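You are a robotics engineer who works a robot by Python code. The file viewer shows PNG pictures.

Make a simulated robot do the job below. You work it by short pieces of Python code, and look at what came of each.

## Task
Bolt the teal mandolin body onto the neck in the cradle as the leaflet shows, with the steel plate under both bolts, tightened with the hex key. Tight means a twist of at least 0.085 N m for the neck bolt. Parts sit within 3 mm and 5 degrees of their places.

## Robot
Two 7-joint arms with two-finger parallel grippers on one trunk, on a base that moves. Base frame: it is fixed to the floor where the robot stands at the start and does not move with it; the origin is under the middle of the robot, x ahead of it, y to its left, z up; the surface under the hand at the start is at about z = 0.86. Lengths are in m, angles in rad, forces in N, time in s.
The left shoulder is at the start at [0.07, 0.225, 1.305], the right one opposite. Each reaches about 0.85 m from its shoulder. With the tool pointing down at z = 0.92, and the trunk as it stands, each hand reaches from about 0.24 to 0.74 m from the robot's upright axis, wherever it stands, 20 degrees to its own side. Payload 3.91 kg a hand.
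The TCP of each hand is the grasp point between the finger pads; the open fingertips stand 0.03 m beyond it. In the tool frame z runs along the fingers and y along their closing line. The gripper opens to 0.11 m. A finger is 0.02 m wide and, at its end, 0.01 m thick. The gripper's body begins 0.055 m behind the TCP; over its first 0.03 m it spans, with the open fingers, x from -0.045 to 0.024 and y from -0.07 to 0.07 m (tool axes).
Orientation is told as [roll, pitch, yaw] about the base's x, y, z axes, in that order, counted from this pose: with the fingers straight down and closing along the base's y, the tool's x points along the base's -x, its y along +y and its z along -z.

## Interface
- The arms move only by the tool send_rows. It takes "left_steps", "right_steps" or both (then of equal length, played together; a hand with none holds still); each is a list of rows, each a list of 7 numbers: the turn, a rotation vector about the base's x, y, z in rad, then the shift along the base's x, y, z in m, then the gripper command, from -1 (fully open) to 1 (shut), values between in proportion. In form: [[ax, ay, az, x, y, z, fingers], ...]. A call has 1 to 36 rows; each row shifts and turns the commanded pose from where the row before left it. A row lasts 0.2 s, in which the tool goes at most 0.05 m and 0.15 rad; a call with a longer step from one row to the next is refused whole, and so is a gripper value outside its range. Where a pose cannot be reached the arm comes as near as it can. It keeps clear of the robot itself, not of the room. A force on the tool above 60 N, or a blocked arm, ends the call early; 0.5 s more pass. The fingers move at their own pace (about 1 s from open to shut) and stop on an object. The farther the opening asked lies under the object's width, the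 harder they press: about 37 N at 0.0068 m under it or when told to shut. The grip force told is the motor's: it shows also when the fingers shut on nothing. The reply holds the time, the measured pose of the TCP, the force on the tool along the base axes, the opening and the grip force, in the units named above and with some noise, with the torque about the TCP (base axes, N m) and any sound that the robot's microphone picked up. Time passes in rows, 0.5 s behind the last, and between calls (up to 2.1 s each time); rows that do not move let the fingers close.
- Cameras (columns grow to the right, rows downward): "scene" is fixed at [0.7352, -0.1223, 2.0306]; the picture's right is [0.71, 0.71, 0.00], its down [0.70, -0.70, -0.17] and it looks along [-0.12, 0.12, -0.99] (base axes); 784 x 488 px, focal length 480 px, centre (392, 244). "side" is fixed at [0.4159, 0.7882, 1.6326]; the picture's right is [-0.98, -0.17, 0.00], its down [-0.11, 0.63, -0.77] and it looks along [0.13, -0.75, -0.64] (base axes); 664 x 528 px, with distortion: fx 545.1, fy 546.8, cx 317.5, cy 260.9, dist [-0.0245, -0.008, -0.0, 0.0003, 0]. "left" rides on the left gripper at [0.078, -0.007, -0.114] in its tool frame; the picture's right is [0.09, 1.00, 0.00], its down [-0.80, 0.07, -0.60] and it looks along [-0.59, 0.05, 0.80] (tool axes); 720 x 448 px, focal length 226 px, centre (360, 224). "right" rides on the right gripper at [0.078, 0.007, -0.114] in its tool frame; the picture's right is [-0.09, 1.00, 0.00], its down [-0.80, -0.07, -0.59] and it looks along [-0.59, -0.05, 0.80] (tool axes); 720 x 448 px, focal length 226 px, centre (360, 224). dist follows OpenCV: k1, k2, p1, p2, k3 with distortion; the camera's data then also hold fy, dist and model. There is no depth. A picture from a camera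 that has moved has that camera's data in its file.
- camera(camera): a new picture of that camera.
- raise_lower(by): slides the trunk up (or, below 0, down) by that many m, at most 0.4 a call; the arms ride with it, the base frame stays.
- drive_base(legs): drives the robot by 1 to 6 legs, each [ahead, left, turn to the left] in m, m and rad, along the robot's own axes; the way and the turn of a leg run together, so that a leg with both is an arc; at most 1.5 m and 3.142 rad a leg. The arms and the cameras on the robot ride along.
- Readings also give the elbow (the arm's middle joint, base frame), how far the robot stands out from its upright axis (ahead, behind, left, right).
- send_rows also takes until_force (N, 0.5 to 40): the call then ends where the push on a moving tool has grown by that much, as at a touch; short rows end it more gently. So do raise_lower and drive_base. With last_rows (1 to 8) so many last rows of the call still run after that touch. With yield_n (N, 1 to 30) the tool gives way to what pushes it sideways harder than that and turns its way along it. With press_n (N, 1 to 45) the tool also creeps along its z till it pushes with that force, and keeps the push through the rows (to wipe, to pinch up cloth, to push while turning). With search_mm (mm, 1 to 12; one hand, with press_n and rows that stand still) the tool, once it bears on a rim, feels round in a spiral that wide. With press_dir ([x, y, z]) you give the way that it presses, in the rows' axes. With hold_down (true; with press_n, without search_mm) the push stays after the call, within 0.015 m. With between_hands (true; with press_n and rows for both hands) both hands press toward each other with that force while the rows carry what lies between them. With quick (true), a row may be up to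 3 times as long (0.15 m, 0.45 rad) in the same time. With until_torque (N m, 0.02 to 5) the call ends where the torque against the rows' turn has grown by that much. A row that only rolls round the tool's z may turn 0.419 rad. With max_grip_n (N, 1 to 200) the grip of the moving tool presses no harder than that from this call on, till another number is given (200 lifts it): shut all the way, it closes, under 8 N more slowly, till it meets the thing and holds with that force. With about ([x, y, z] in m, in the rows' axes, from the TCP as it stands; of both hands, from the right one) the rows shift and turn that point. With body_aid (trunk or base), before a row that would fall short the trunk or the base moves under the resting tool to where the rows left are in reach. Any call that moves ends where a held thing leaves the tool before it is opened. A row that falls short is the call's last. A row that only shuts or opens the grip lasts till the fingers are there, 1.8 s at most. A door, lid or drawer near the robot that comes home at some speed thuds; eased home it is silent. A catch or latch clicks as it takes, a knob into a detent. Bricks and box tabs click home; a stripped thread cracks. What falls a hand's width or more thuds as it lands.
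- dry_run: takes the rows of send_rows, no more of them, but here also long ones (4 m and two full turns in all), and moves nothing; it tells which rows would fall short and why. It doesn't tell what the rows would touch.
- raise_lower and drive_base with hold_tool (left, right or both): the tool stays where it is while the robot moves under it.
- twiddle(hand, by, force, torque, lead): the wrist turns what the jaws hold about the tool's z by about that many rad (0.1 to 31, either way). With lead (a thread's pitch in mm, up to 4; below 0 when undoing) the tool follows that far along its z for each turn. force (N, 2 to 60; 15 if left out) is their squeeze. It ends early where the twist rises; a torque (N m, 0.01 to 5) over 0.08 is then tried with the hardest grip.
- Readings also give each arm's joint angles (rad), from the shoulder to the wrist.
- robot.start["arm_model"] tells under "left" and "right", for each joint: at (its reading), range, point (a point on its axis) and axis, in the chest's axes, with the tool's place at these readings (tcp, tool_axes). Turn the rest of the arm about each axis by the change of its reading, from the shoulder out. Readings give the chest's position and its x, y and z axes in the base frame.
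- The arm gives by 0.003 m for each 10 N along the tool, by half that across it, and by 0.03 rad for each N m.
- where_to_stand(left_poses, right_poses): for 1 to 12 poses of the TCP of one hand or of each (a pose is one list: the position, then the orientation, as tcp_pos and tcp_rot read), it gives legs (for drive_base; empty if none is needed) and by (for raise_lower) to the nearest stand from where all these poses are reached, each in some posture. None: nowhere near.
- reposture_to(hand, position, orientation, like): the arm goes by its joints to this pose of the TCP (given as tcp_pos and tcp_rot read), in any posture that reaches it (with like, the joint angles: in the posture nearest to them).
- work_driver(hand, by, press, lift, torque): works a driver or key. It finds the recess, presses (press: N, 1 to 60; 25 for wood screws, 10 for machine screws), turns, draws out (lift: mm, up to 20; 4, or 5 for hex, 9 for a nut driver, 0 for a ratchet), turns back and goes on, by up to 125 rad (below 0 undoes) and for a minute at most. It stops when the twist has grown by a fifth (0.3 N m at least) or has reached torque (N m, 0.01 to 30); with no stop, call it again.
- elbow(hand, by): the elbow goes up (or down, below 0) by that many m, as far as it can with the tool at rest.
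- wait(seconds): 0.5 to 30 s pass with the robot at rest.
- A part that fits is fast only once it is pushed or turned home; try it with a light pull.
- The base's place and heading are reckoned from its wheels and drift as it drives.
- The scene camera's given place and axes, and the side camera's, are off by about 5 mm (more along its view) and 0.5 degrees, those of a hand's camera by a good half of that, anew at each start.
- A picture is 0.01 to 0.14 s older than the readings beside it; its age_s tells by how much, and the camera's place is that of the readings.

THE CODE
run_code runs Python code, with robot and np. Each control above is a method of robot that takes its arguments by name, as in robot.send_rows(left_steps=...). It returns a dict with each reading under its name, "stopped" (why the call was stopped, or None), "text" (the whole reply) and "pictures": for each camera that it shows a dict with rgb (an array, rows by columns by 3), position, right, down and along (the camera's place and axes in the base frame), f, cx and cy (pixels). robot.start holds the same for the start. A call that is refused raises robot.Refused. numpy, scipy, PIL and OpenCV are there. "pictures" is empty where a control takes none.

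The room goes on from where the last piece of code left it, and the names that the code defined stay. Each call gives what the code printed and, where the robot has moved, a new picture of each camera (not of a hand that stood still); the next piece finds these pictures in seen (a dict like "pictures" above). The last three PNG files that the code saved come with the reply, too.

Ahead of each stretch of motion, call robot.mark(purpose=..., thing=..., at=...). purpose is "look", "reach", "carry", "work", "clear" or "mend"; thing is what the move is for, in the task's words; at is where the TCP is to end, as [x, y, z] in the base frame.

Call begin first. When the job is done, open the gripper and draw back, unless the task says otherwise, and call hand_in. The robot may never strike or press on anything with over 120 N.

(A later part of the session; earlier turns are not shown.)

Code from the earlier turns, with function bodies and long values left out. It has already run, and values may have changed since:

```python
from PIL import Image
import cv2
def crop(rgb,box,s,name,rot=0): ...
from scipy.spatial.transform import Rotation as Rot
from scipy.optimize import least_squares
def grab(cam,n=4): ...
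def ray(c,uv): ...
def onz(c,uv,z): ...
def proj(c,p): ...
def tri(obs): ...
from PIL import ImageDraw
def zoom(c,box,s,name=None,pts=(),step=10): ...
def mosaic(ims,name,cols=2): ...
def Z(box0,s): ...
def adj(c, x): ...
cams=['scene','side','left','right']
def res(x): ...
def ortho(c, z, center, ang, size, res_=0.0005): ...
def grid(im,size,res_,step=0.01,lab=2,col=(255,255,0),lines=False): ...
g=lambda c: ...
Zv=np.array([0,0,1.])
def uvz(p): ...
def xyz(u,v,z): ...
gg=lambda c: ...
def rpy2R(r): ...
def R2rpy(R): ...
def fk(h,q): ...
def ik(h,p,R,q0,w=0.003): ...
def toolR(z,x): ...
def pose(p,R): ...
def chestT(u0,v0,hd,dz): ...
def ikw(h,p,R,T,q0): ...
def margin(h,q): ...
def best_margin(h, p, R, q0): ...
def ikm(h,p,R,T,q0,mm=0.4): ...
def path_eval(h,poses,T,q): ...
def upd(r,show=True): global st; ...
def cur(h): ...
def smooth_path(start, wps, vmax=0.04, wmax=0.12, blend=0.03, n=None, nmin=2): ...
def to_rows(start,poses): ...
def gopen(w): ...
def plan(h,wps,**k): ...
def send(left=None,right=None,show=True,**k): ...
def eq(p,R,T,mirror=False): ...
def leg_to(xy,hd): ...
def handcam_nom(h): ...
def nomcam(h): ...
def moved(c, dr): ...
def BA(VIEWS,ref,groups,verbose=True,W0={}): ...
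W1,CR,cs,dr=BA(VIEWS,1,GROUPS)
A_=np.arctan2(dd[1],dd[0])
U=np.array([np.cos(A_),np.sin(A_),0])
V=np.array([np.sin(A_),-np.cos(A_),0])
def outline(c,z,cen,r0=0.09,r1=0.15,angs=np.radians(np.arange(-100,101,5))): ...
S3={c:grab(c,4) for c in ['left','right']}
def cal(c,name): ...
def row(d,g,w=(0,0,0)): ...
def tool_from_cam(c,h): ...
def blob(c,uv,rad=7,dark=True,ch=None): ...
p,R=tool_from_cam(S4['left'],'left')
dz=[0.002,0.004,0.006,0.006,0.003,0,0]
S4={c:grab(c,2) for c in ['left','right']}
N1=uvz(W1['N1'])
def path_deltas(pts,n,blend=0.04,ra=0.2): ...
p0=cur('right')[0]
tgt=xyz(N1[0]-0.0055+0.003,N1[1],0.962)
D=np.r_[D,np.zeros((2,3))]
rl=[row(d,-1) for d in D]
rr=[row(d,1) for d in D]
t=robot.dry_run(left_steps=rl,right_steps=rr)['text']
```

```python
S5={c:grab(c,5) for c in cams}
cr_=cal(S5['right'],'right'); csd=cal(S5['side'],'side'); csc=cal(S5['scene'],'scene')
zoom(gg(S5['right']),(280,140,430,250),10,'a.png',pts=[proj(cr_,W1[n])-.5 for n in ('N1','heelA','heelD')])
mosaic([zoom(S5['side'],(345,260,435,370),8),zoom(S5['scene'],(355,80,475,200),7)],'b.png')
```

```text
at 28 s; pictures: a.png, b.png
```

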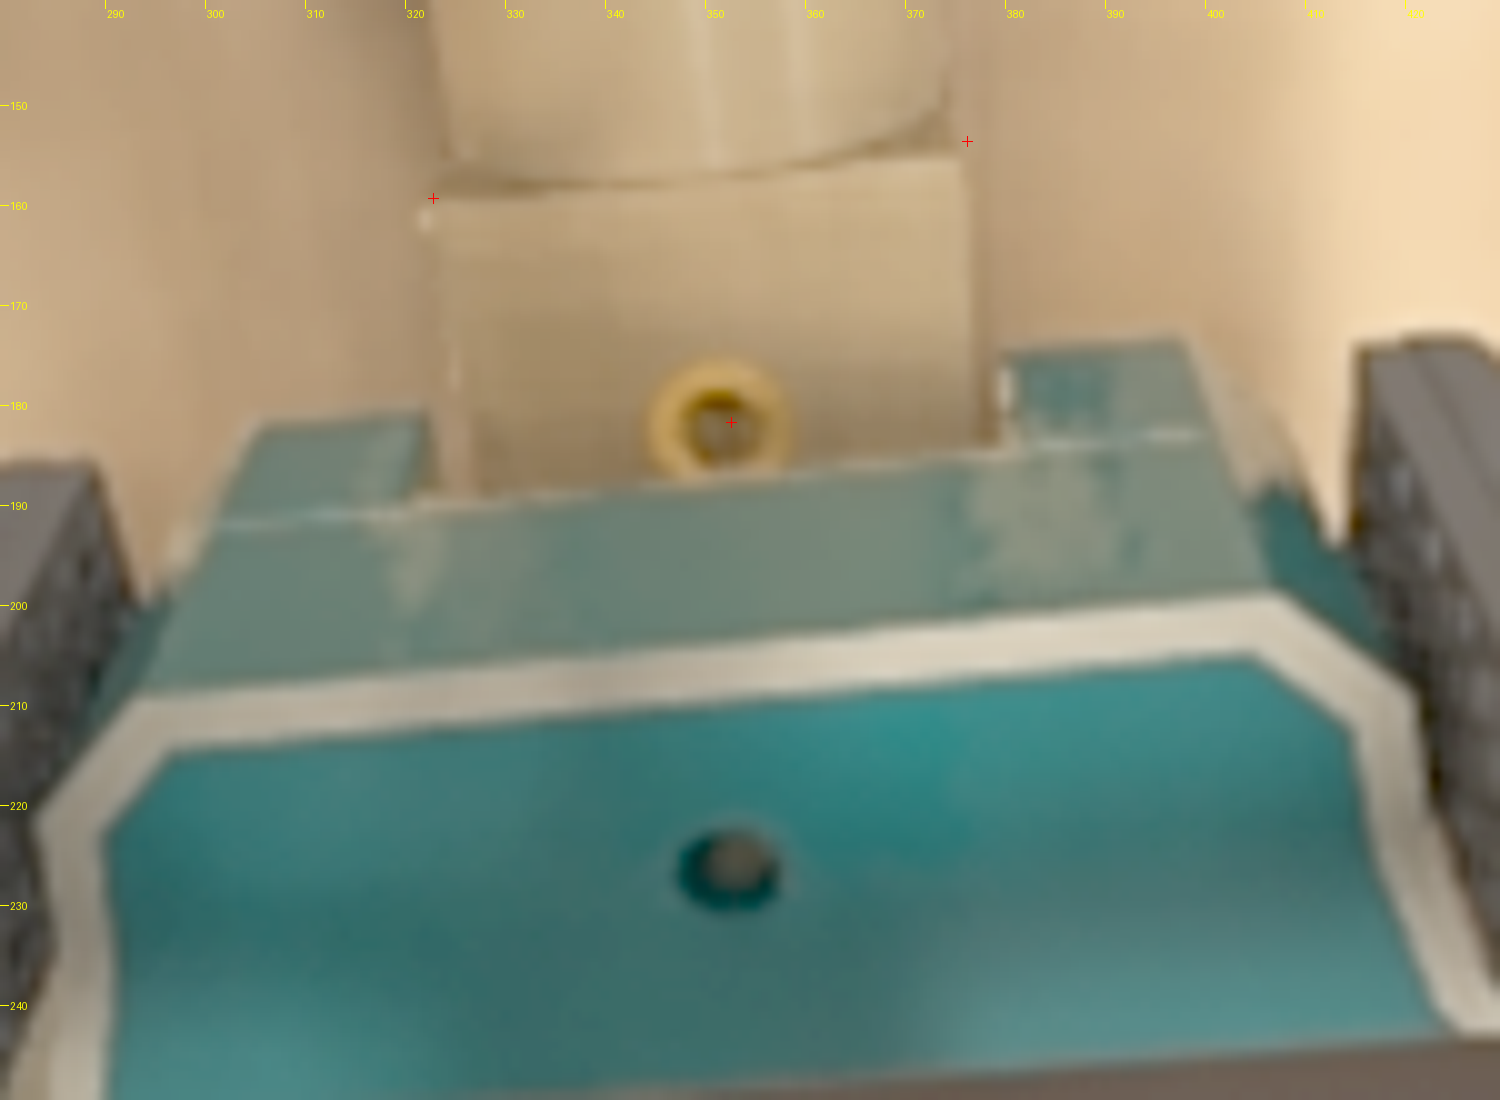

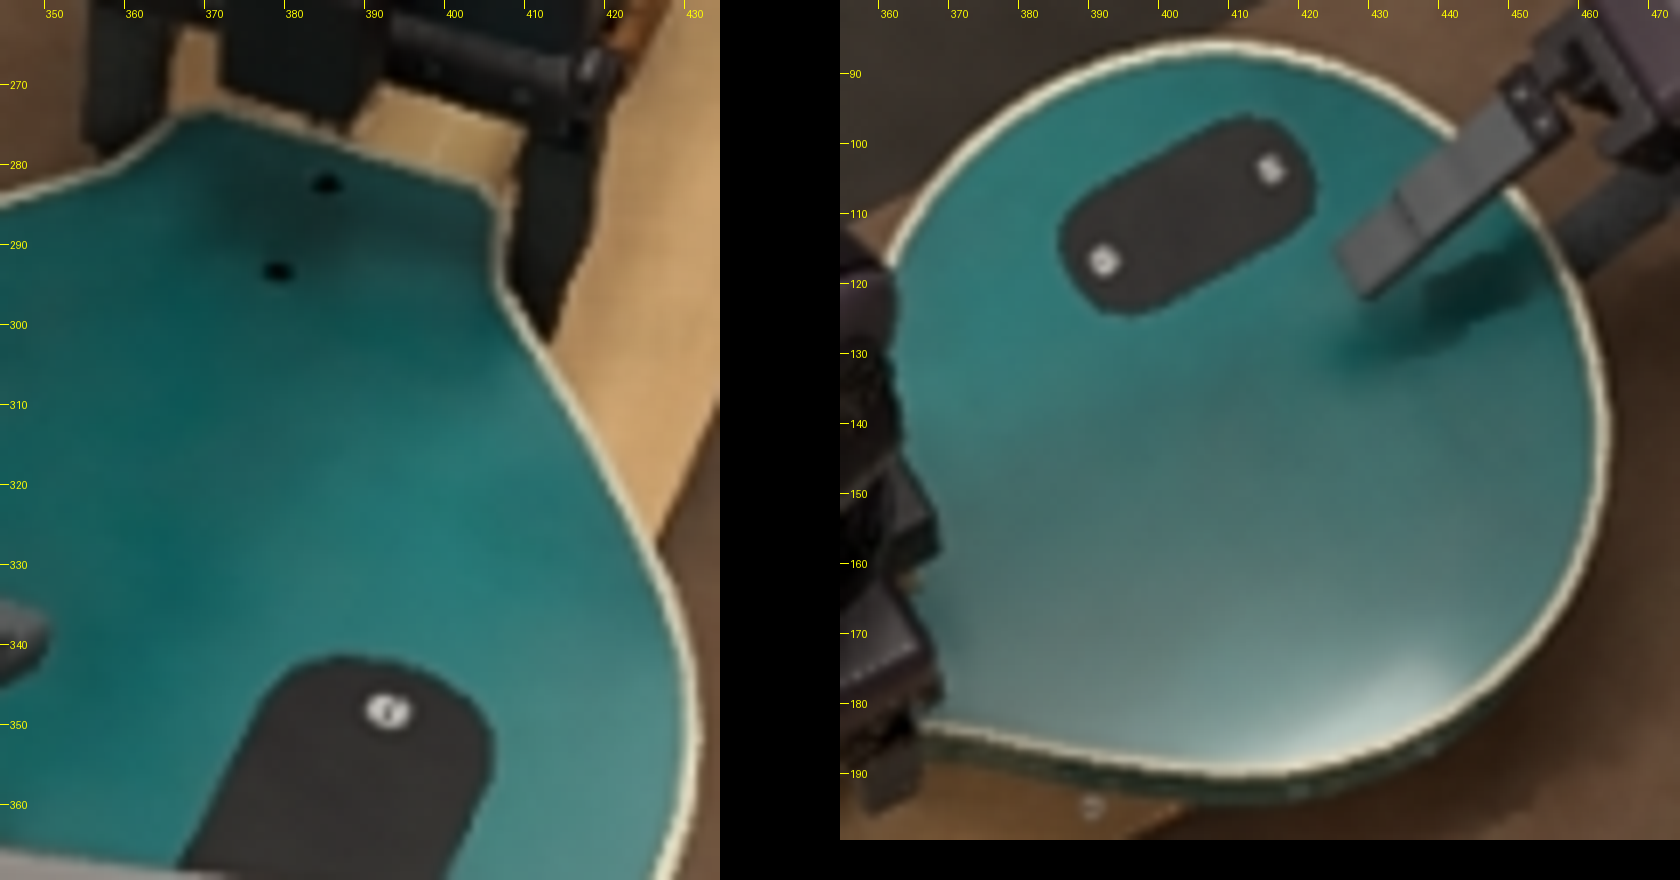

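```python
BM={n:uvz(W1[n])-uvz(W1['B1']) for n in ('B1','B2','cov1','cov2')}
for n in BM: BM[n][2]=0
print(BM)
# pocket corners in the body's frame, from the picture before the grasp
c3=cal(S3['right'],'right'); a=Z((250,150),7)
b1=uvz(onz(c3,blob(S3['right'],(352.7,224.6),9)[:2],0.912))
def on_u(c,uv,u):
    o_,d=ray(c,uv); return o_+d*(u-o_@U)/(d@U)
nose=uvz(onz(c3,a(700,366),0.912))[0]; print('nose',nose-b1[0])
for px in [(506,193),(908,152),(492,266),(917,225),(383,202),(1042,144)]: print(uvz(on_u(c3,a(*px),nose))-b1)
def body_fit(obs,x0):
    def pt(x,m):
        q=Rot.from_rotvec(x[3:]).as_matrix()@np.array([m[0],-m[1],m[2]]); return xyz(x[0]+q[0],x[1]-q[1],x[2]+q[2])
    def f(x): return np.concatenate([(proj(c,pt(x,BM[n]))-uv)/s for c,n,uv,s in obs]+[x[3:4]/0.01])
    s=least_squares(f,x0,x_scale=1e-3); return s.x,s.fun
def cam_refit(c,obs,sr=0.003,sp=0.001):
    f=lambda x:np.concatenate([(proj(adj(c,x),p)-uv)/s for p,uv,s in obs]+[x[:3]/sr,x[3:]/sp])
    s=least_squares(f,np.zeros(6),x_scale=1e-3); return adj(c,s.x),s.x,s.fun
a=Z((280,140),10)
rest_px=blob(S5['right'],(165.5,170),4)
crf,x,fn=cam_refit(cr_,[(W1['N1'],a(720,426),0.2),(W1['heelA'],a(961,156),0.6),(W1['heelD'],a(432,201),0.6),(W1['rest'],rest_px[:2],0.8)]); print(x,fn)
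sd=Z((345,260),8); sc=Z((355-120,80),7)
lc=cal(S5['left'],'left'); l1_=blob(S5['left'],(301.5,71),7,False)[:2]; l2_=blob(S5['left'],(345,80),10,False)[:2]
obs=[(crf,'B1',a(729,870),0.3),(csd,'B1',sd(326,183),.3),(csd,'B2',sd(278,271),.3),(csd,'cov1',sd(388,711),.3),(csc,'cov1',sc(1103,260),.3),(csc,'cov2',sc(1270,168),.3),(lc,'cov1',l1_,1.5),(lc,'cov2',l2_,2)]
x,fn=body_fit(obs,np.r_[N1[:2],0.966,0,0,0]); print('body',x,'N1',N1,fn)
for z in (0.964,0.966,0.968): print(z,uvz(onz(crf,a(729,870),z)), uvz(onz(crf,a(428,410),z-0.037)),uvz(onz(crf,a(1003,351),z-0.037)))
print(uvz(onz(crf,a(467,490),0.9173)),uvz(onz(crf,a(976,440),0.9173)),uvz(onz(crf,a(961,156),0.9173)),uvz(onz(crf,a(432,201),0.9173)))
```

```text
{'B1': array([0., 0., 0.]), 'B2': array([0.0321, 0.0001, 0.    ]), 'cov1': array([ 0.142 , -0.0639,  0.    ]), 'cov2': array([ 0.2062, -0.0639,  0.    ])}
nose -0.016022328100119443
[-0.016   0.0205 -0.0371]
[-0.016  -0.0202 -0.0378]
[-0.016   0.0198 -0.0213]
[-0.016  -0.0197 -0.0216]
[-0.016   0.0332 -0.0377]
[-0.016  -0.0334 -0.0367]
[ 0.0005  0.0027  0.0002  0.0003 -0.0003  0.0001] [ 0.6841  0.4884 -0.6226 -1.4868 -1.5994  0.3147  0.802  -0.5845  0.1827  0.8996  0.0523  0.3277 -0.2857  0.0568]
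body [ 0.1643  0.3888  0.9684 -0.0015 -0.0105 -0.0009] N1 [0.1588 0.3892 0.9173] [-2.162   0.2208  3.447   0.8837  2.3764  0.6303  1.0885 -0.1778  1.1987  0.0008  1.8304  0.4229 -0.028  -1.0001  0.1412 -0.3057 -0.1541]
0.964 [0.1675 0.3888 0.964 ] [0.1508 0.4097 0.927 ] [0.1503 0.3676 0.927 ]
0.966 [0.166  0.3886 0.966 ] [0.1499 0.4093 0.929 ] [0.1494 0.3677 0.929 ]
0.968 [0.1645 0.3884 0.968 ] [0.149  0.4089 0.931 ] [0.1485 0.3678 0.931 ]
[0.1623 0.41   0.9173] [0.1619 0.3694 0.9173] [0.1391 0.3694 0.9173] [0.1387 0.4083 0.9173]
at 28 s; pictures: none, as the robot has not moved
```

```python
d=-0.0048*U+0.0007*V-0.008*Zv
w=[.2,.35,.3,.15,0,0]
r=send(left=[row((d-0.002*Zv)*k,-1) for k in w],right=[row(d*k,1) for k in w])
print(uvz(cur('left')[0]),uvz(cur('right')[0]))
S6={c:grab(c,4) for c in ['right']}
zoom(S6['right'],(280,140,430,250),10,'a.png')
```

```text
time: 28.8
left_tcp_pos: [0.487, 0.2933, 0.9763]
left_tcp_rot: [-0.955, 0.004, -0.273]
left_contact_force: [0.4, 5.0, -5.4]
left_mean force: [0.68, 5.09, -5.26]
left_wrist_torque: [0.2, 0.0, 0.02]
left_opening: 0.1102
left_grasp_force: 0.2
left_joint angles: [1.344, 1.646, -1.854, 1.831, -0.892, 0.829, 1.791]
left_elbow: [0.2812, 0.5519, 1.2993]
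right_tcp_pos: [0.4167, 0.0435, 0.9543]
right_tcp_rot: [-0.002, 0.012, 1.288]
right_contact_force: [-0.5, -4.5, -4.7]
right_mean force: [-0.31, -5.38, -4.97]
right_wrist_torque: [-0.21, 0.02, -0.17]
right_opening: 0.0868
right_grasp_force: 30.9
right_joint angles: [1.681, -0.052, -1.944, 1.796, -1.189, 0.023, 1.847]
right_elbow: [0.3849, -0.2199, 1.3326]
left joints allow a turn about the tool's z of: [4.712, -1.222]
right joints allow a turn about the tool's z of: [1.222, -3.142]
trunk travel left (down, up): [-0.8, 0.14]
robot x, y, heading: [0.0838, 0.0591, -0.267]
stands out: [0.435, 0.265, 0.587, 0.281]
chest position: [0.0874, 0.0642, 1.3037]
chest axes: [[0.9643, -0.2647, -0.0038], [0.2647, 0.9643, -0.0029], [0.0044, 0.0018, 1.0]]
[0.4139 0.3897 0.9763] [0.1544 0.3895 0.9543]
at 29 s; pictures: scene, right, left, side, a.png
```

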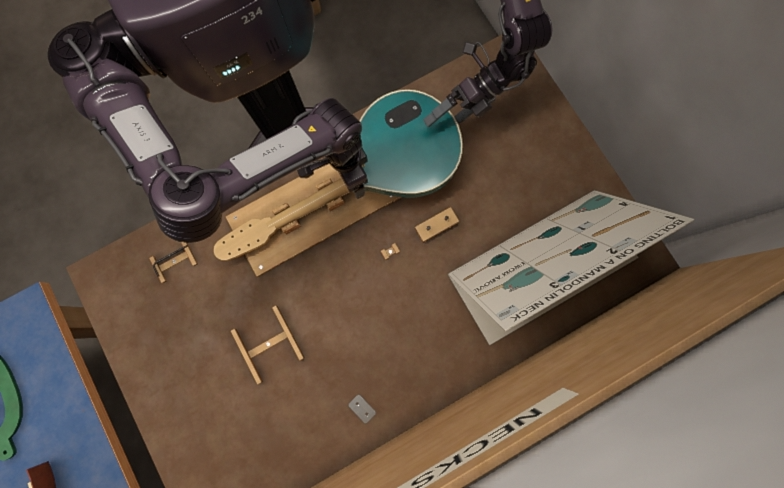

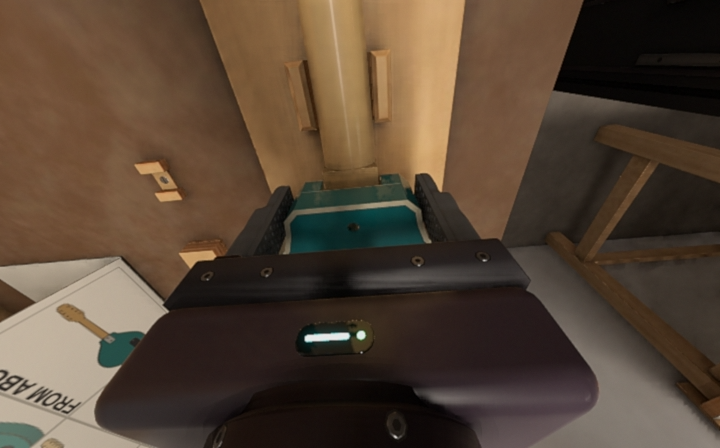

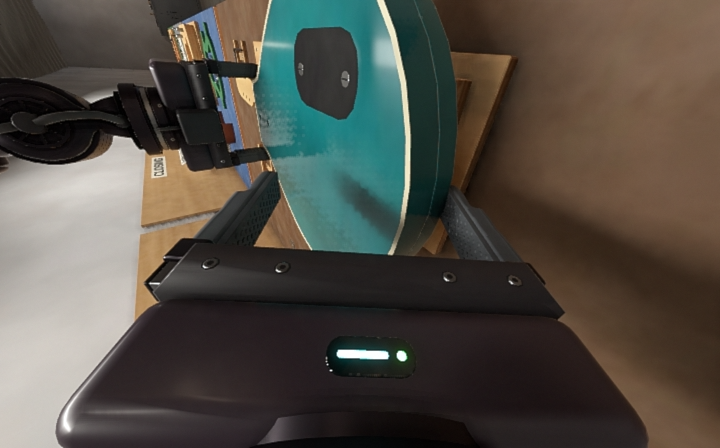

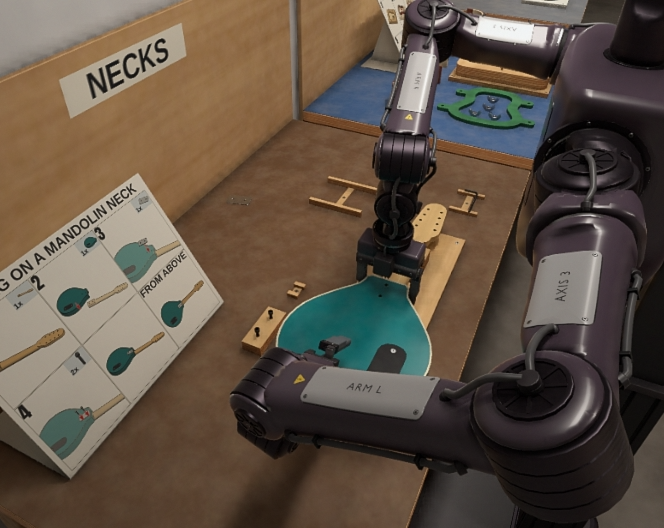

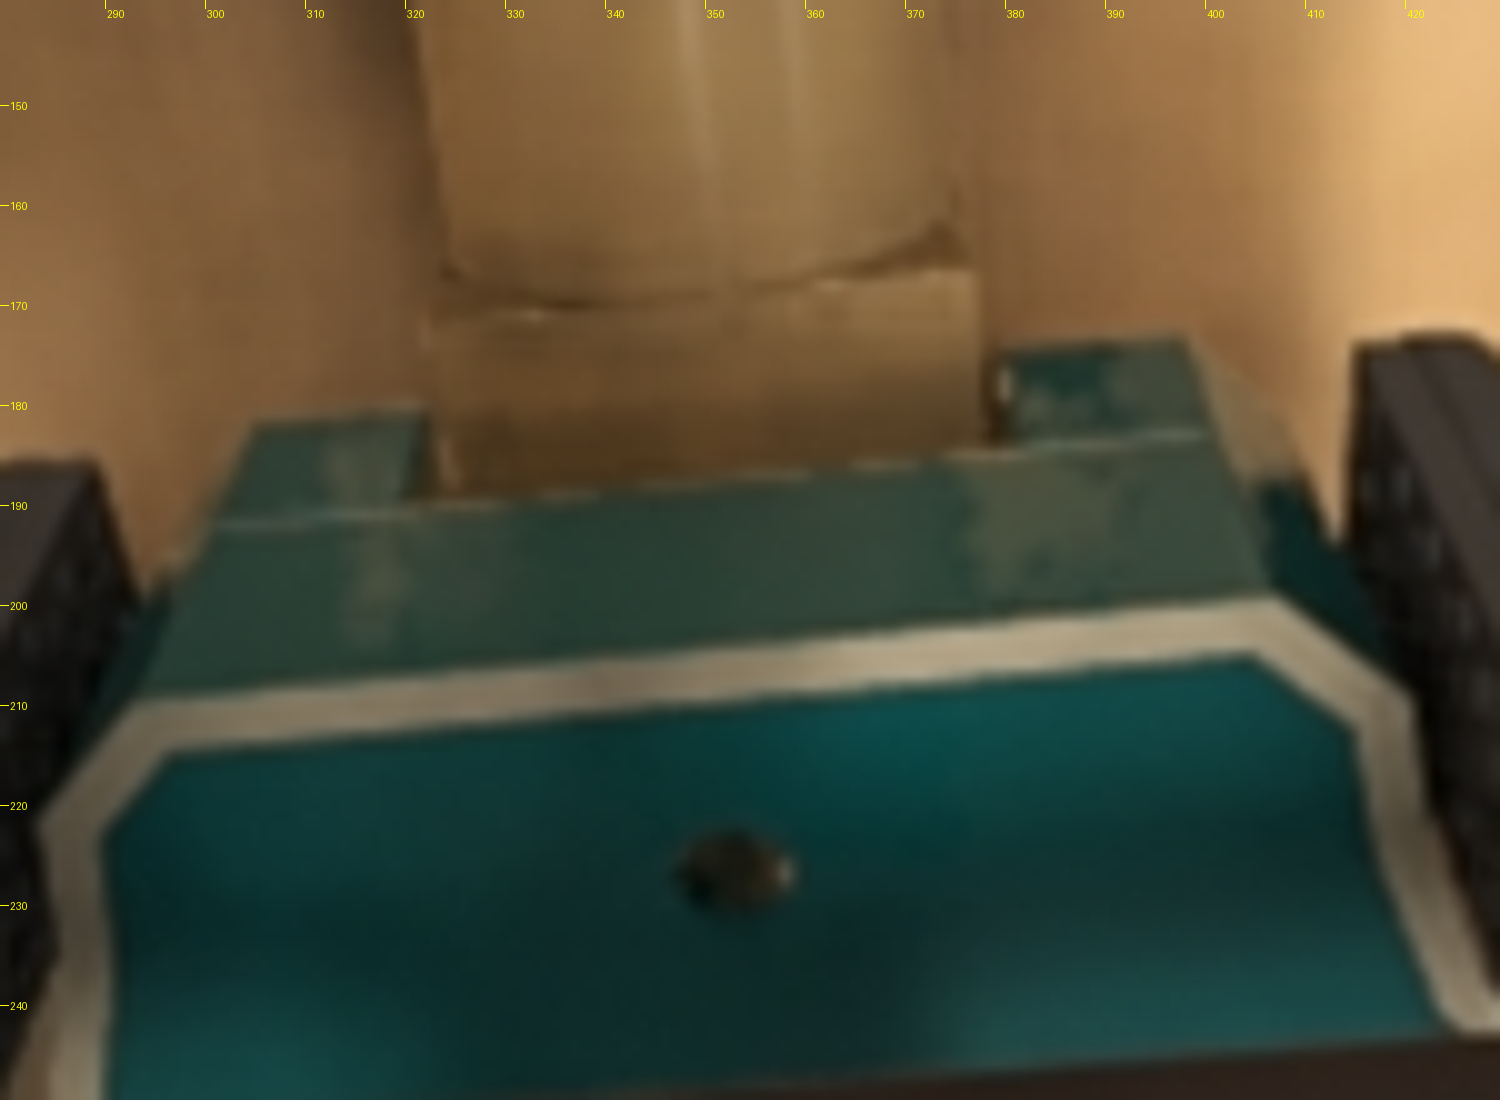

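```python
def measure_body(S,xg,withright=True):
    def pt(x,m):
        q=Rot.from_rotvec(x[3:]).as_matrix()@np.array([m[0],-m[1],m[2]]); return xyz(x[0]+q[0],x[1]-q[1],x[2]+q[2])
    csd=cal(S['side'],'side'); csc=cal(S['scene'],'scene'); obs=[]
    for c,nm_,n,dark,rad in ((csd,'side','B1',True,3),(csd,'side','B2',True,3),(csd,'side','cov1',False,4),(csc,'scene','cov1',False,4),(csc,'scene','cov2',False,4)):
        g_=proj(c,pt(xg,BM[n])); b=blob(c,g_,rad,dark); print(nm_,n,b,g_); obs.append((c,n,b[:2],.3))
    return obs
S6.update({c:grab(c,6) for c in ['side','scene']})
for S,xg in ((S5,[0.1643,0.3888,0.9684,0,-0.0105,0]),(S6,[0.159,0.3895,0.959,0,-0.003,-0.008])):
    obs=measure_body(S,np.array(xg)); x,fn=body_fit(obs,xg); print('body',x,fn)
a=Z((280,140),10); c6=cal(S6['right'],'right')
print(uvz(onz(c6,a(455,490),0.9173)),uvz(onz(c6,a(982,440),0.9173)),uvz(onz(c6,a(977,268),0.9173)),uvz(onz(c6,a(425,322),0.9173)))
for z in (0.957,0.959): print(z,uvz(onz(c6,a(731,871),z)), uvz(onz(c6,a(428,410),z-0.037)),uvz(onz(c6,a(1003,351),z-0.037)))
```

```text
side B1 [385.9371 283.1044   1.496 ] [386.76   283.1216]
side B2 [379.8746 294.0405   1.551 ] [380.4528 294.0498]
side cov1 [393.5453 348.9332   2.3593] [393.8903 348.7608]
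scene cov1 [392.8255 117.2411   2.017 ] [392.8996 117.0956]
scene cov2 [416.581  104.1638   1.9022] [416.9374 104.058 ]
body [ 0.1646  0.3902  0.9682 -0.0004 -0.0072  0.0081] [ 0.1289 -0.1097 -0.2916  0.1382  0.7258 -0.1331  0.0989  0.4008  0.6066  0.0819 -0.0404]
side B1 [386.3638 284.8701   1.4066] [386.9701 285.0461]
side B2 [380.2381 295.7721   1.6057] [380.5868 295.9609]
side cov1 [393.3474 350.8713   2.4125] [393.2088 350.6228]
scene cov1 [391.3442 120.4432   1.8838] [391.5356 120.606 ]
scene cov2 [414.9527 107.7459   1.9916] [415.4732 107.9378]
body [ 0.1595  0.3905  0.9596 -0.0006  0.0043  0.0026] [ 0.1157 -0.2482 -0.2348  0.3014  0.5915 -0.1371  0.0151  0.3871  0.5713  0.0164 -0.0571]
[0.1531 0.4116 0.9173] [0.1532 0.3718 0.9173] [0.1398 0.3714 0.9173] [0.1397 0.4112 0.9173]
0.957 [0.1617 0.3909 0.957 ] [0.1453 0.4118 0.92  ] [0.145  0.3701 0.92  ]
0.959 [0.1603 0.3907 0.959 ] [0.1444 0.4113 0.922 ] [0.1442 0.3702 0.922 ]
at 29 s; pictures: none, as the robot has not moved
```

```python
def samp(c,P_):
    uv=(proj(c,P_.reshape(-1,3))-.5).astype(np.float32).reshape(P_.shape[0],-1,2)
    return cv2.remap(c['rgb'].astype(np.float32),uv[...,0],uv[...,1],cv2.INTER_CUBIC)
vs=np.arange(0.360,0.422,0.0001)
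def prof(c,us,zs): return samp(c,np.array([[xyz(u,v,z) for v in vs] for u,z in zip(us,zs)])).mean(0)
ph=prof(c6,np.linspace(0.1408,0.1435,6),[0.9173]*6)
pk=prof(c6,[0.1447]*6,np.linspace(0.924,0.933,6))
im=Image.new('RGB',(1240,700),'white'); d=ImageDraw.Draw(im)
for p_,y0 in ((ph,340),(pk,690)):
    for k,col in enumerate(('red','green','blue')): d.line([(2*i,y0-2*p_[i,k]) for i in range(len(vs))],fill=col)
for v in np.arange(0.36,0.422,0.002): x=(v-0.36)*20000; d.line([x,0,x,700],fill=(220,220,220)); d.text((x+1,0),'%.0f'%(v*1000),fill='black')
im.save('a.png')
sz=(0.07,0.07); o_=ortho(gg(c6),0.9173,xyz(0.14,0.391,0),A_+np.pi/2,sz,0.00007); grid(cv2.normalize(o_,None,0,255,cv2.NORM_MINMAX),sz,0.00007,step=0.002,lab=5,lines=True).save('b.png')
```

```text
at 29 s; pictures: a.png, b.png
```

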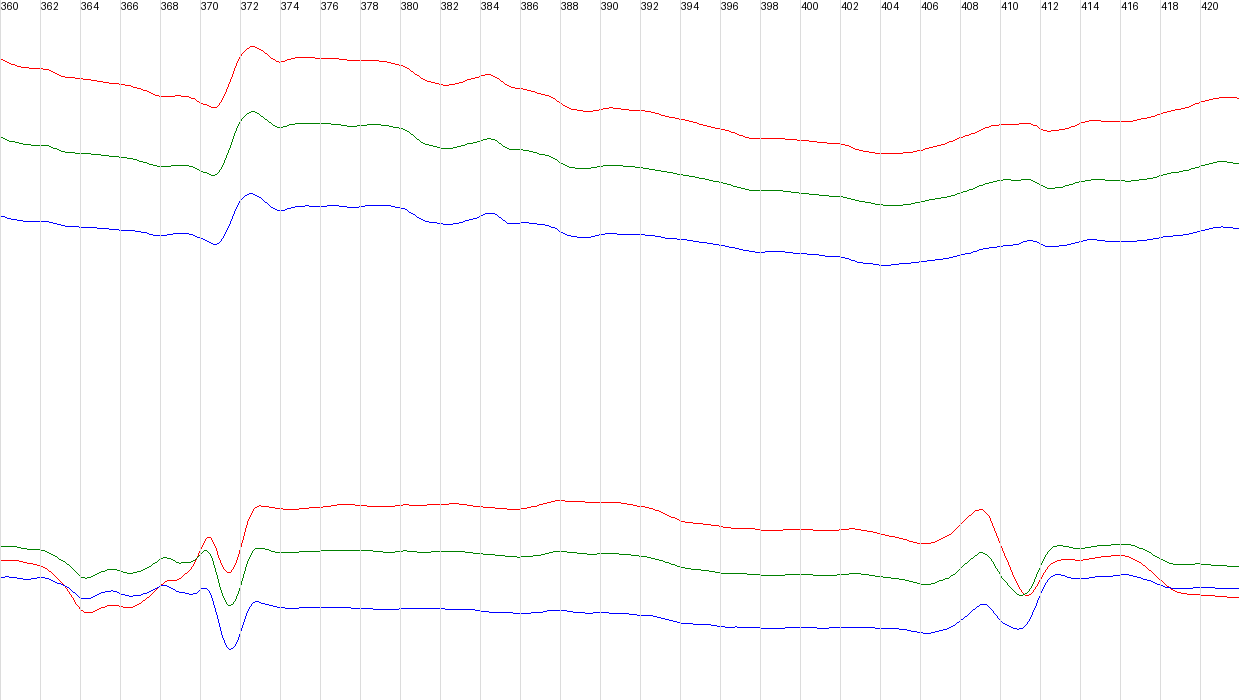

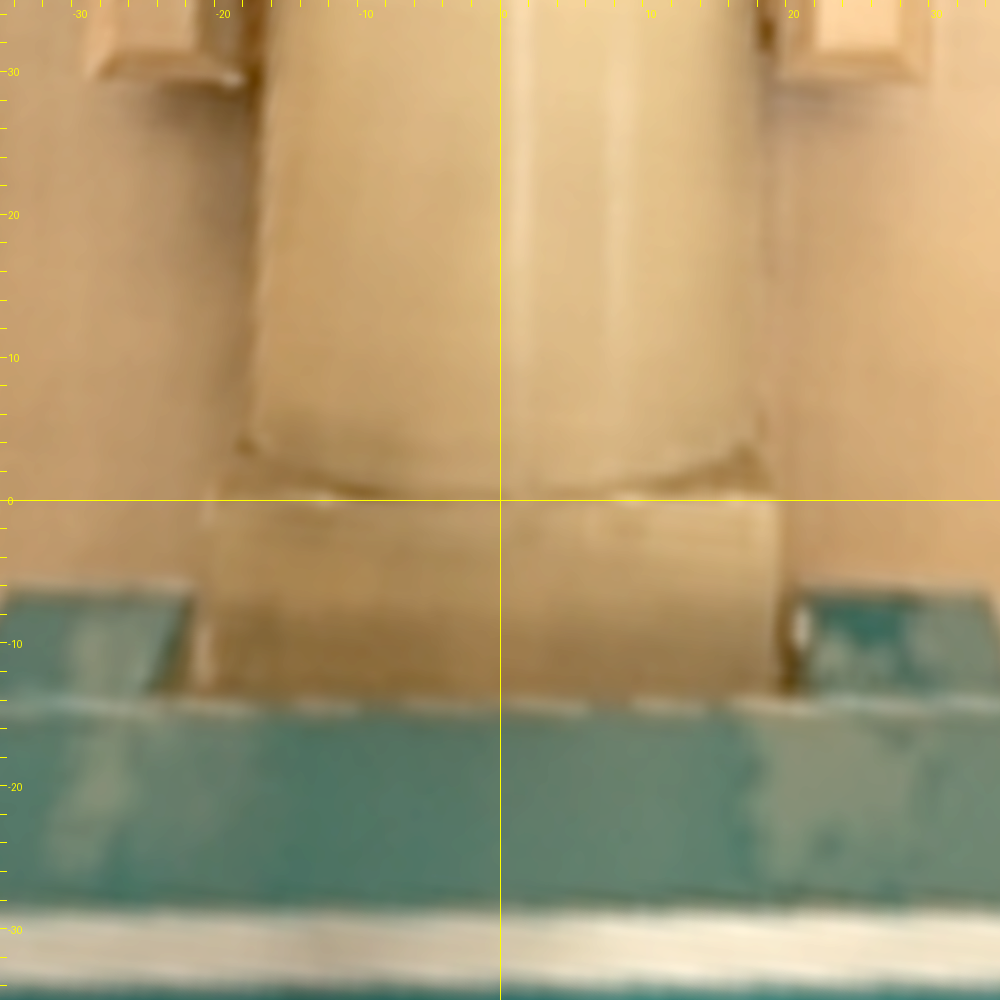

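```python
D=[0.0005*V-0.001*Zv]+[-0.002*Zv]*9
r=send(left=[row(d,-1) for d in D],right=[row(d,1) for d in D],until_force=3)
print(uvz(cur('left')[0]),uvz(cur('right')[0]))
S7={c:grab(c,3) for c in ['right']}
zoom(S7['right'],(280,140,430,250),10,'a.png')
```

```text
time: 30.4
left_tcp_pos: [0.4842, 0.2935, 0.968]
left_tcp_rot: [-0.957, 0.0, -0.274]
left_contact_force: [0.8, 4.9, -5.1]
left_wrist_torque: [0.14, -0.03, -0.01]
left_opening: 0.1102
left_grasp_force: 0.4
left_joint angles: [1.326, 1.634, -1.869, 1.817, -0.862, 0.831, 1.784]
left_elbow: [0.2884, 0.5474, 1.298]
right_tcp_pos: [0.4158, 0.0437, 0.9486]
right_tcp_rot: [-0.003, 0.013, 1.292]
right_contact_force: [-0.9, -3.8, -4.9]
right_wrist_torque: [-0.22, 0.02, -0.01]
right_opening: 0.0867
right_grasp_force: 30.6
right_joint angles: [1.669, -0.059, -1.957, 1.789, -1.18, 0.007, 1.841]
right_elbow: [0.3874, -0.2198, 1.3286]
left joints allow a turn about the tool's z of: [4.712, -1.222]
right joints allow a turn about the tool's z of: [1.222, -2.967]
trunk travel left (down, up): [-0.8, 0.14]
robot x, y, heading: [0.0838, 0.0591, -0.267]
stands out: [0.435, 0.265, 0.586, 0.281]
chest position: [0.0875, 0.0643, 1.3037]
chest axes: [[0.9643, -0.2647, -0.0038], [0.2647, 0.9643, -0.003], [0.0044, 0.0019, 1.0]]
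stopped in row 6 (right hand): the force on the tool changed by as much as was asked; the commanded pose now lies on the row's line, as far along as the tool got
[0.4134 0.3869 0.968 ] [0.1544 0.3885 0.9486]
at 30 s; pictures: scene, right, left, side, a.png
```

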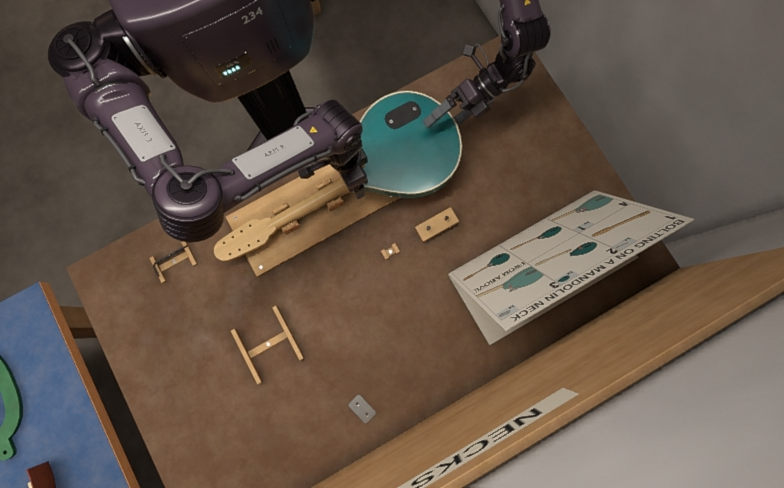

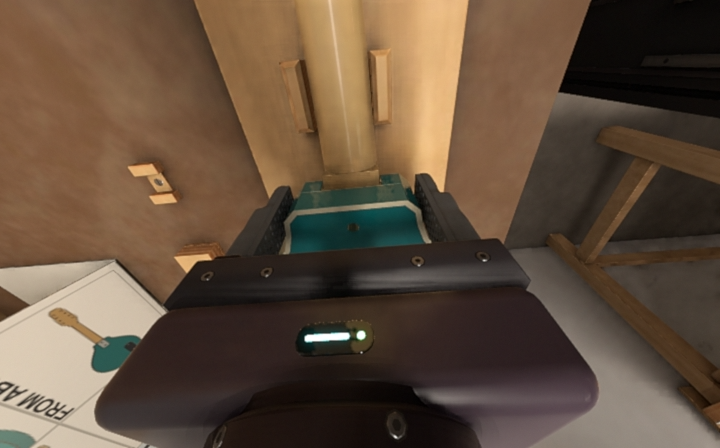

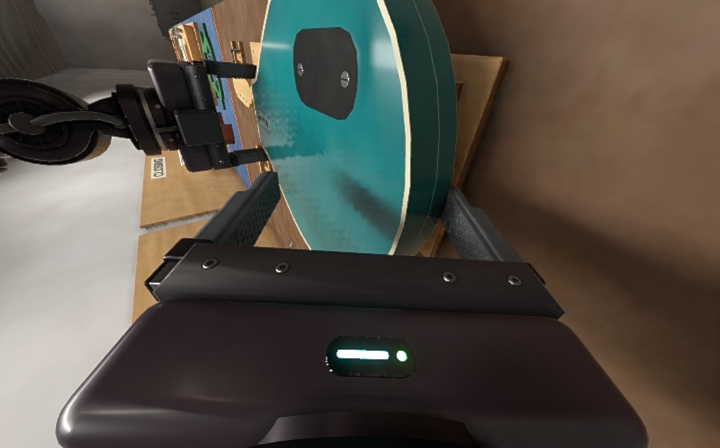

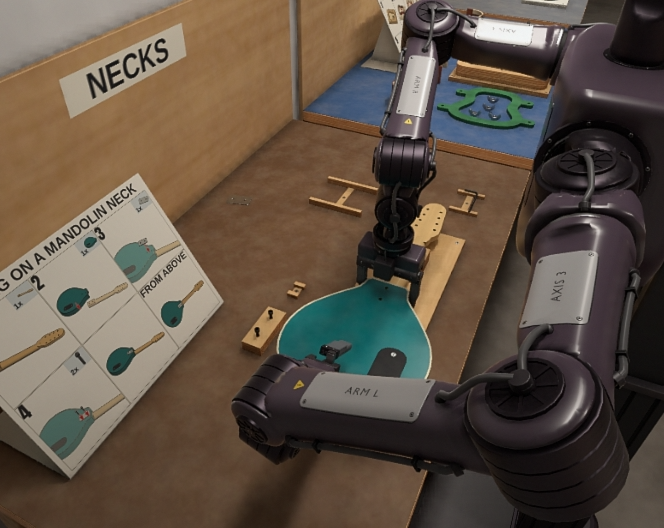

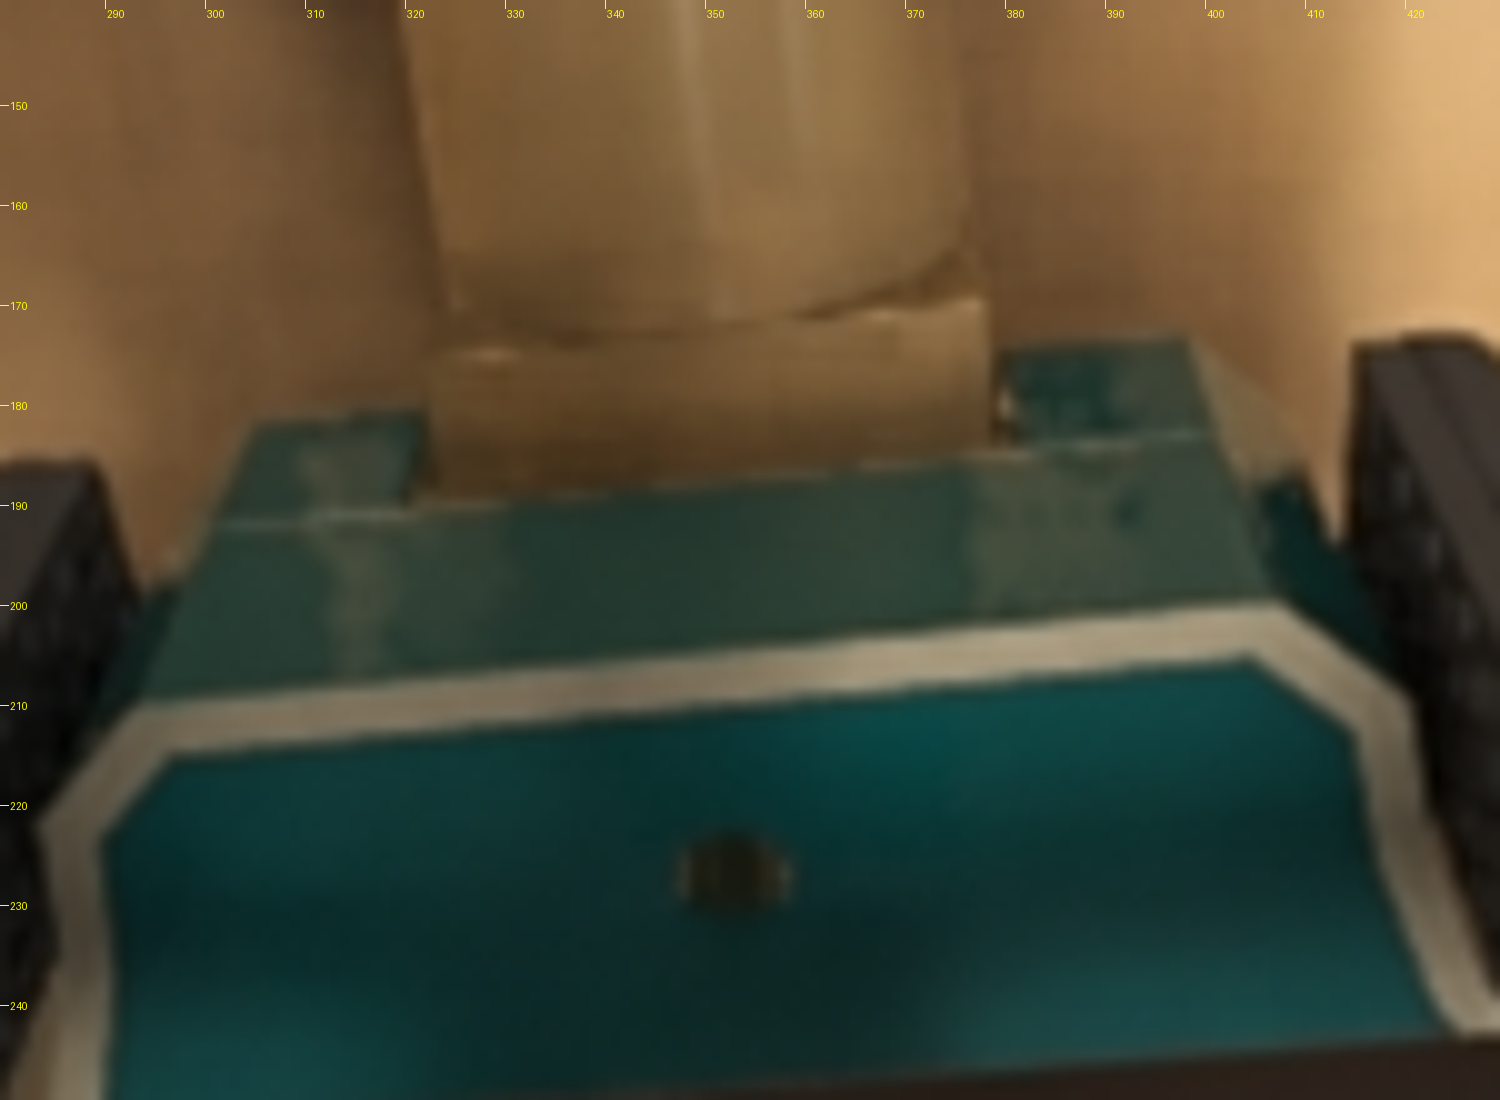

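```python
S7.update({c:grab(c,6) for c in ['side','scene']})
xg=[0.159,0.390,0.954,0,0.01,0.0]
obs=measure_body(S7,np.array(xg)); x,fn=body_fit(obs,xg); print('body',x,fn)
c7=cal(S7['right'],'right')
o_=ortho(gg(c7),0.9173,xyz(0.14,0.391,0),A_+np.pi/2,sz,0.00007); grid(cv2.normalize(o_,None,0,255,cv2.NORM_MINMAX),sz,0.00007,step=0.002,lab=5,lines=True).save('b.png')
for S in (S5,S6,S7):
    p,R=tool_from_cam(S['right'],'right'); print(uvz(p),R2rpy(R))
c5=cal(S5['right'],'right')
print('N1 raw',uvz(onz(c5,a(720,426),0.9173)),uvz(onz(c5,a(961,156),0.9173)),uvz(onz(c5,a(432,201),0.9173)))
o_=ortho(gg(c5),0.9173,xyz(0.15,0.391,0),A_+np.pi/2,sz,0.00007); grid(cv2.normalize(o_,None,0,255,cv2.NORM_MINMAX),sz,0.00007,step=0.002,lab=5,lines=True).save('a.png')
```

```text
side B1 [386.4774 288.1134   1.427 ] [386.4849 286.9779]
side B2 [380.4747 299.1129   1.4465] [380.2293 298.1101]
side cov1 [393.4972 354.5491   2.3991] [393.3013 353.3247]
scene cov1 [391.1332 121.4167   2.013 ] [391.2407 121.7054]
scene cov2 [414.6732 108.8502   2.0055] [414.9131 109.088 ]
body [ 0.1598  0.3894  0.9522 -0.0007  0.0096  0.0035] [ 0.2477 -0.2408 -0.3816  0.3102  0.7185 -0.1818  0.291   0.4295  0.4385  0.0586 -0.0701]
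[0.1584 0.3889 0.9649] [-0.      0.0109  1.2972]
[0.1536 0.3905 0.956 ] [-0.0009  0.0117  1.2904]
[0.1531 0.387  0.9495] [-0.0042  0.0134  1.2938]
N1 raw [0.159  0.3901 0.9173] [0.1395 0.3702 0.9173] [0.139  0.4092 0.9173]
at 30 s; pictures: b.png, a.png
```

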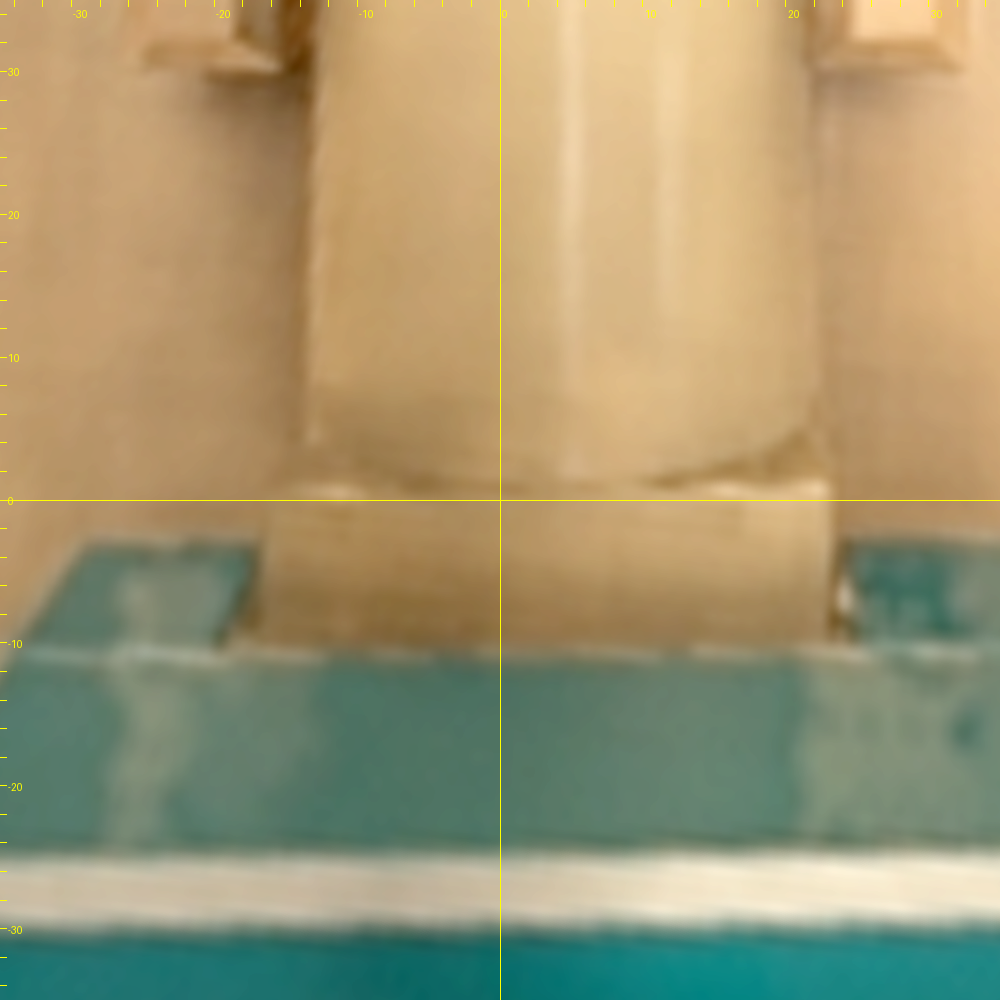

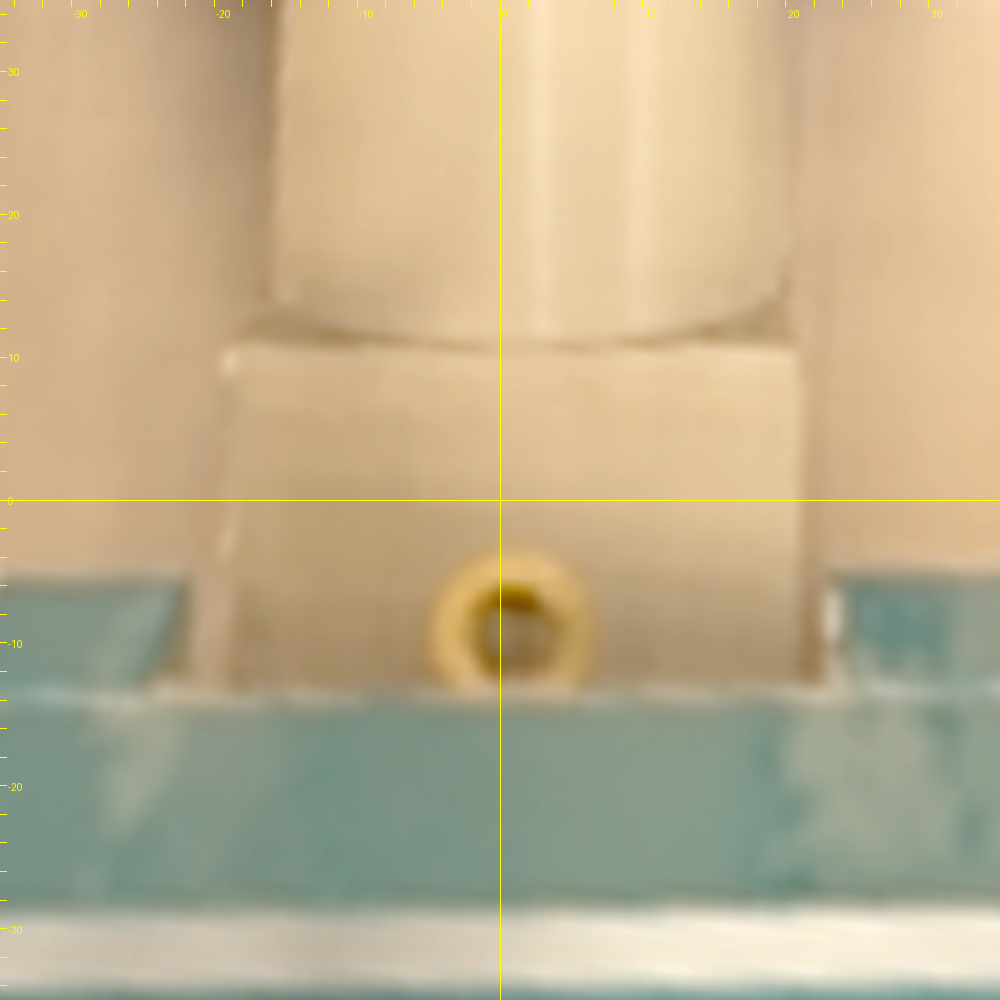

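```python
D=[-0.001*Zv]+[-0.002*Zv]*7
r=send(left=[row(d*0.85,-1) for d in D],right=[row(d,1) for d in D],until_force=5)
print(uvz(cur('left')[0]),uvz(cur('right')[0]))
S8={c:grab(c,3) for c in ['right']}
zoom(S8['right'],(280,140,430,250),10,'a.png')
```

```text
time: 32.8
left_tcp_pos: [0.4851, 0.2922, 0.9567]
left_tcp_rot: [-0.952, 0.005, -0.274]
left_contact_force: [0.9, 1.9, -3.0]
left_wrist_torque: [0.05, -0.01, 0.0]
left_opening: 0.1102
left_grasp_force: 0.3
left_joint angles: [1.306, 1.611, -1.881, 1.798, -0.827, 0.824, 1.787]
left_elbow: [0.2939, 0.5482, 1.2963]
right_tcp_pos: [0.4156, 0.0436, 0.9354]
right_tcp_rot: [0.001, 0.008, 1.293]
right_contact_force: [-0.5, -3.0, -1.1]
right_wrist_torque: [0.01, 0.12, -0.02]
right_opening: 0.0867
right_grasp_force: 29.9
right_joint angles: [1.639, -0.063, -1.979, 1.766, -1.159, -0.012, 1.822]
right_elbow: [0.3849, -0.2165, 1.3177]
left joints allow a turn about the tool's z of: [4.712, -1.222]
right joints allow a turn about the tool's z of: [1.222, -2.793]
trunk travel left (down, up): [-0.8, 0.14]
robot x, y, heading: [0.0838, 0.0591, -0.268]
stands out: [0.434, 0.265, 0.586, 0.281]
chest position: [0.087, 0.0638, 1.3037]
chest axes: [[0.9643, -0.2648, -0.0035], [0.2647, 0.9643, -0.0025], [0.0041, 0.0015, 1.0]]
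stopped in row 8 (right hand): the force on the tool changed by as much as was asked; the commanded pose now lies on the row's line, as far along as the tool got
[0.4124 0.3882 0.9567] [0.1542 0.3884 0.9354]
at 33 s; pictures: scene, right, left, side, a.png
```

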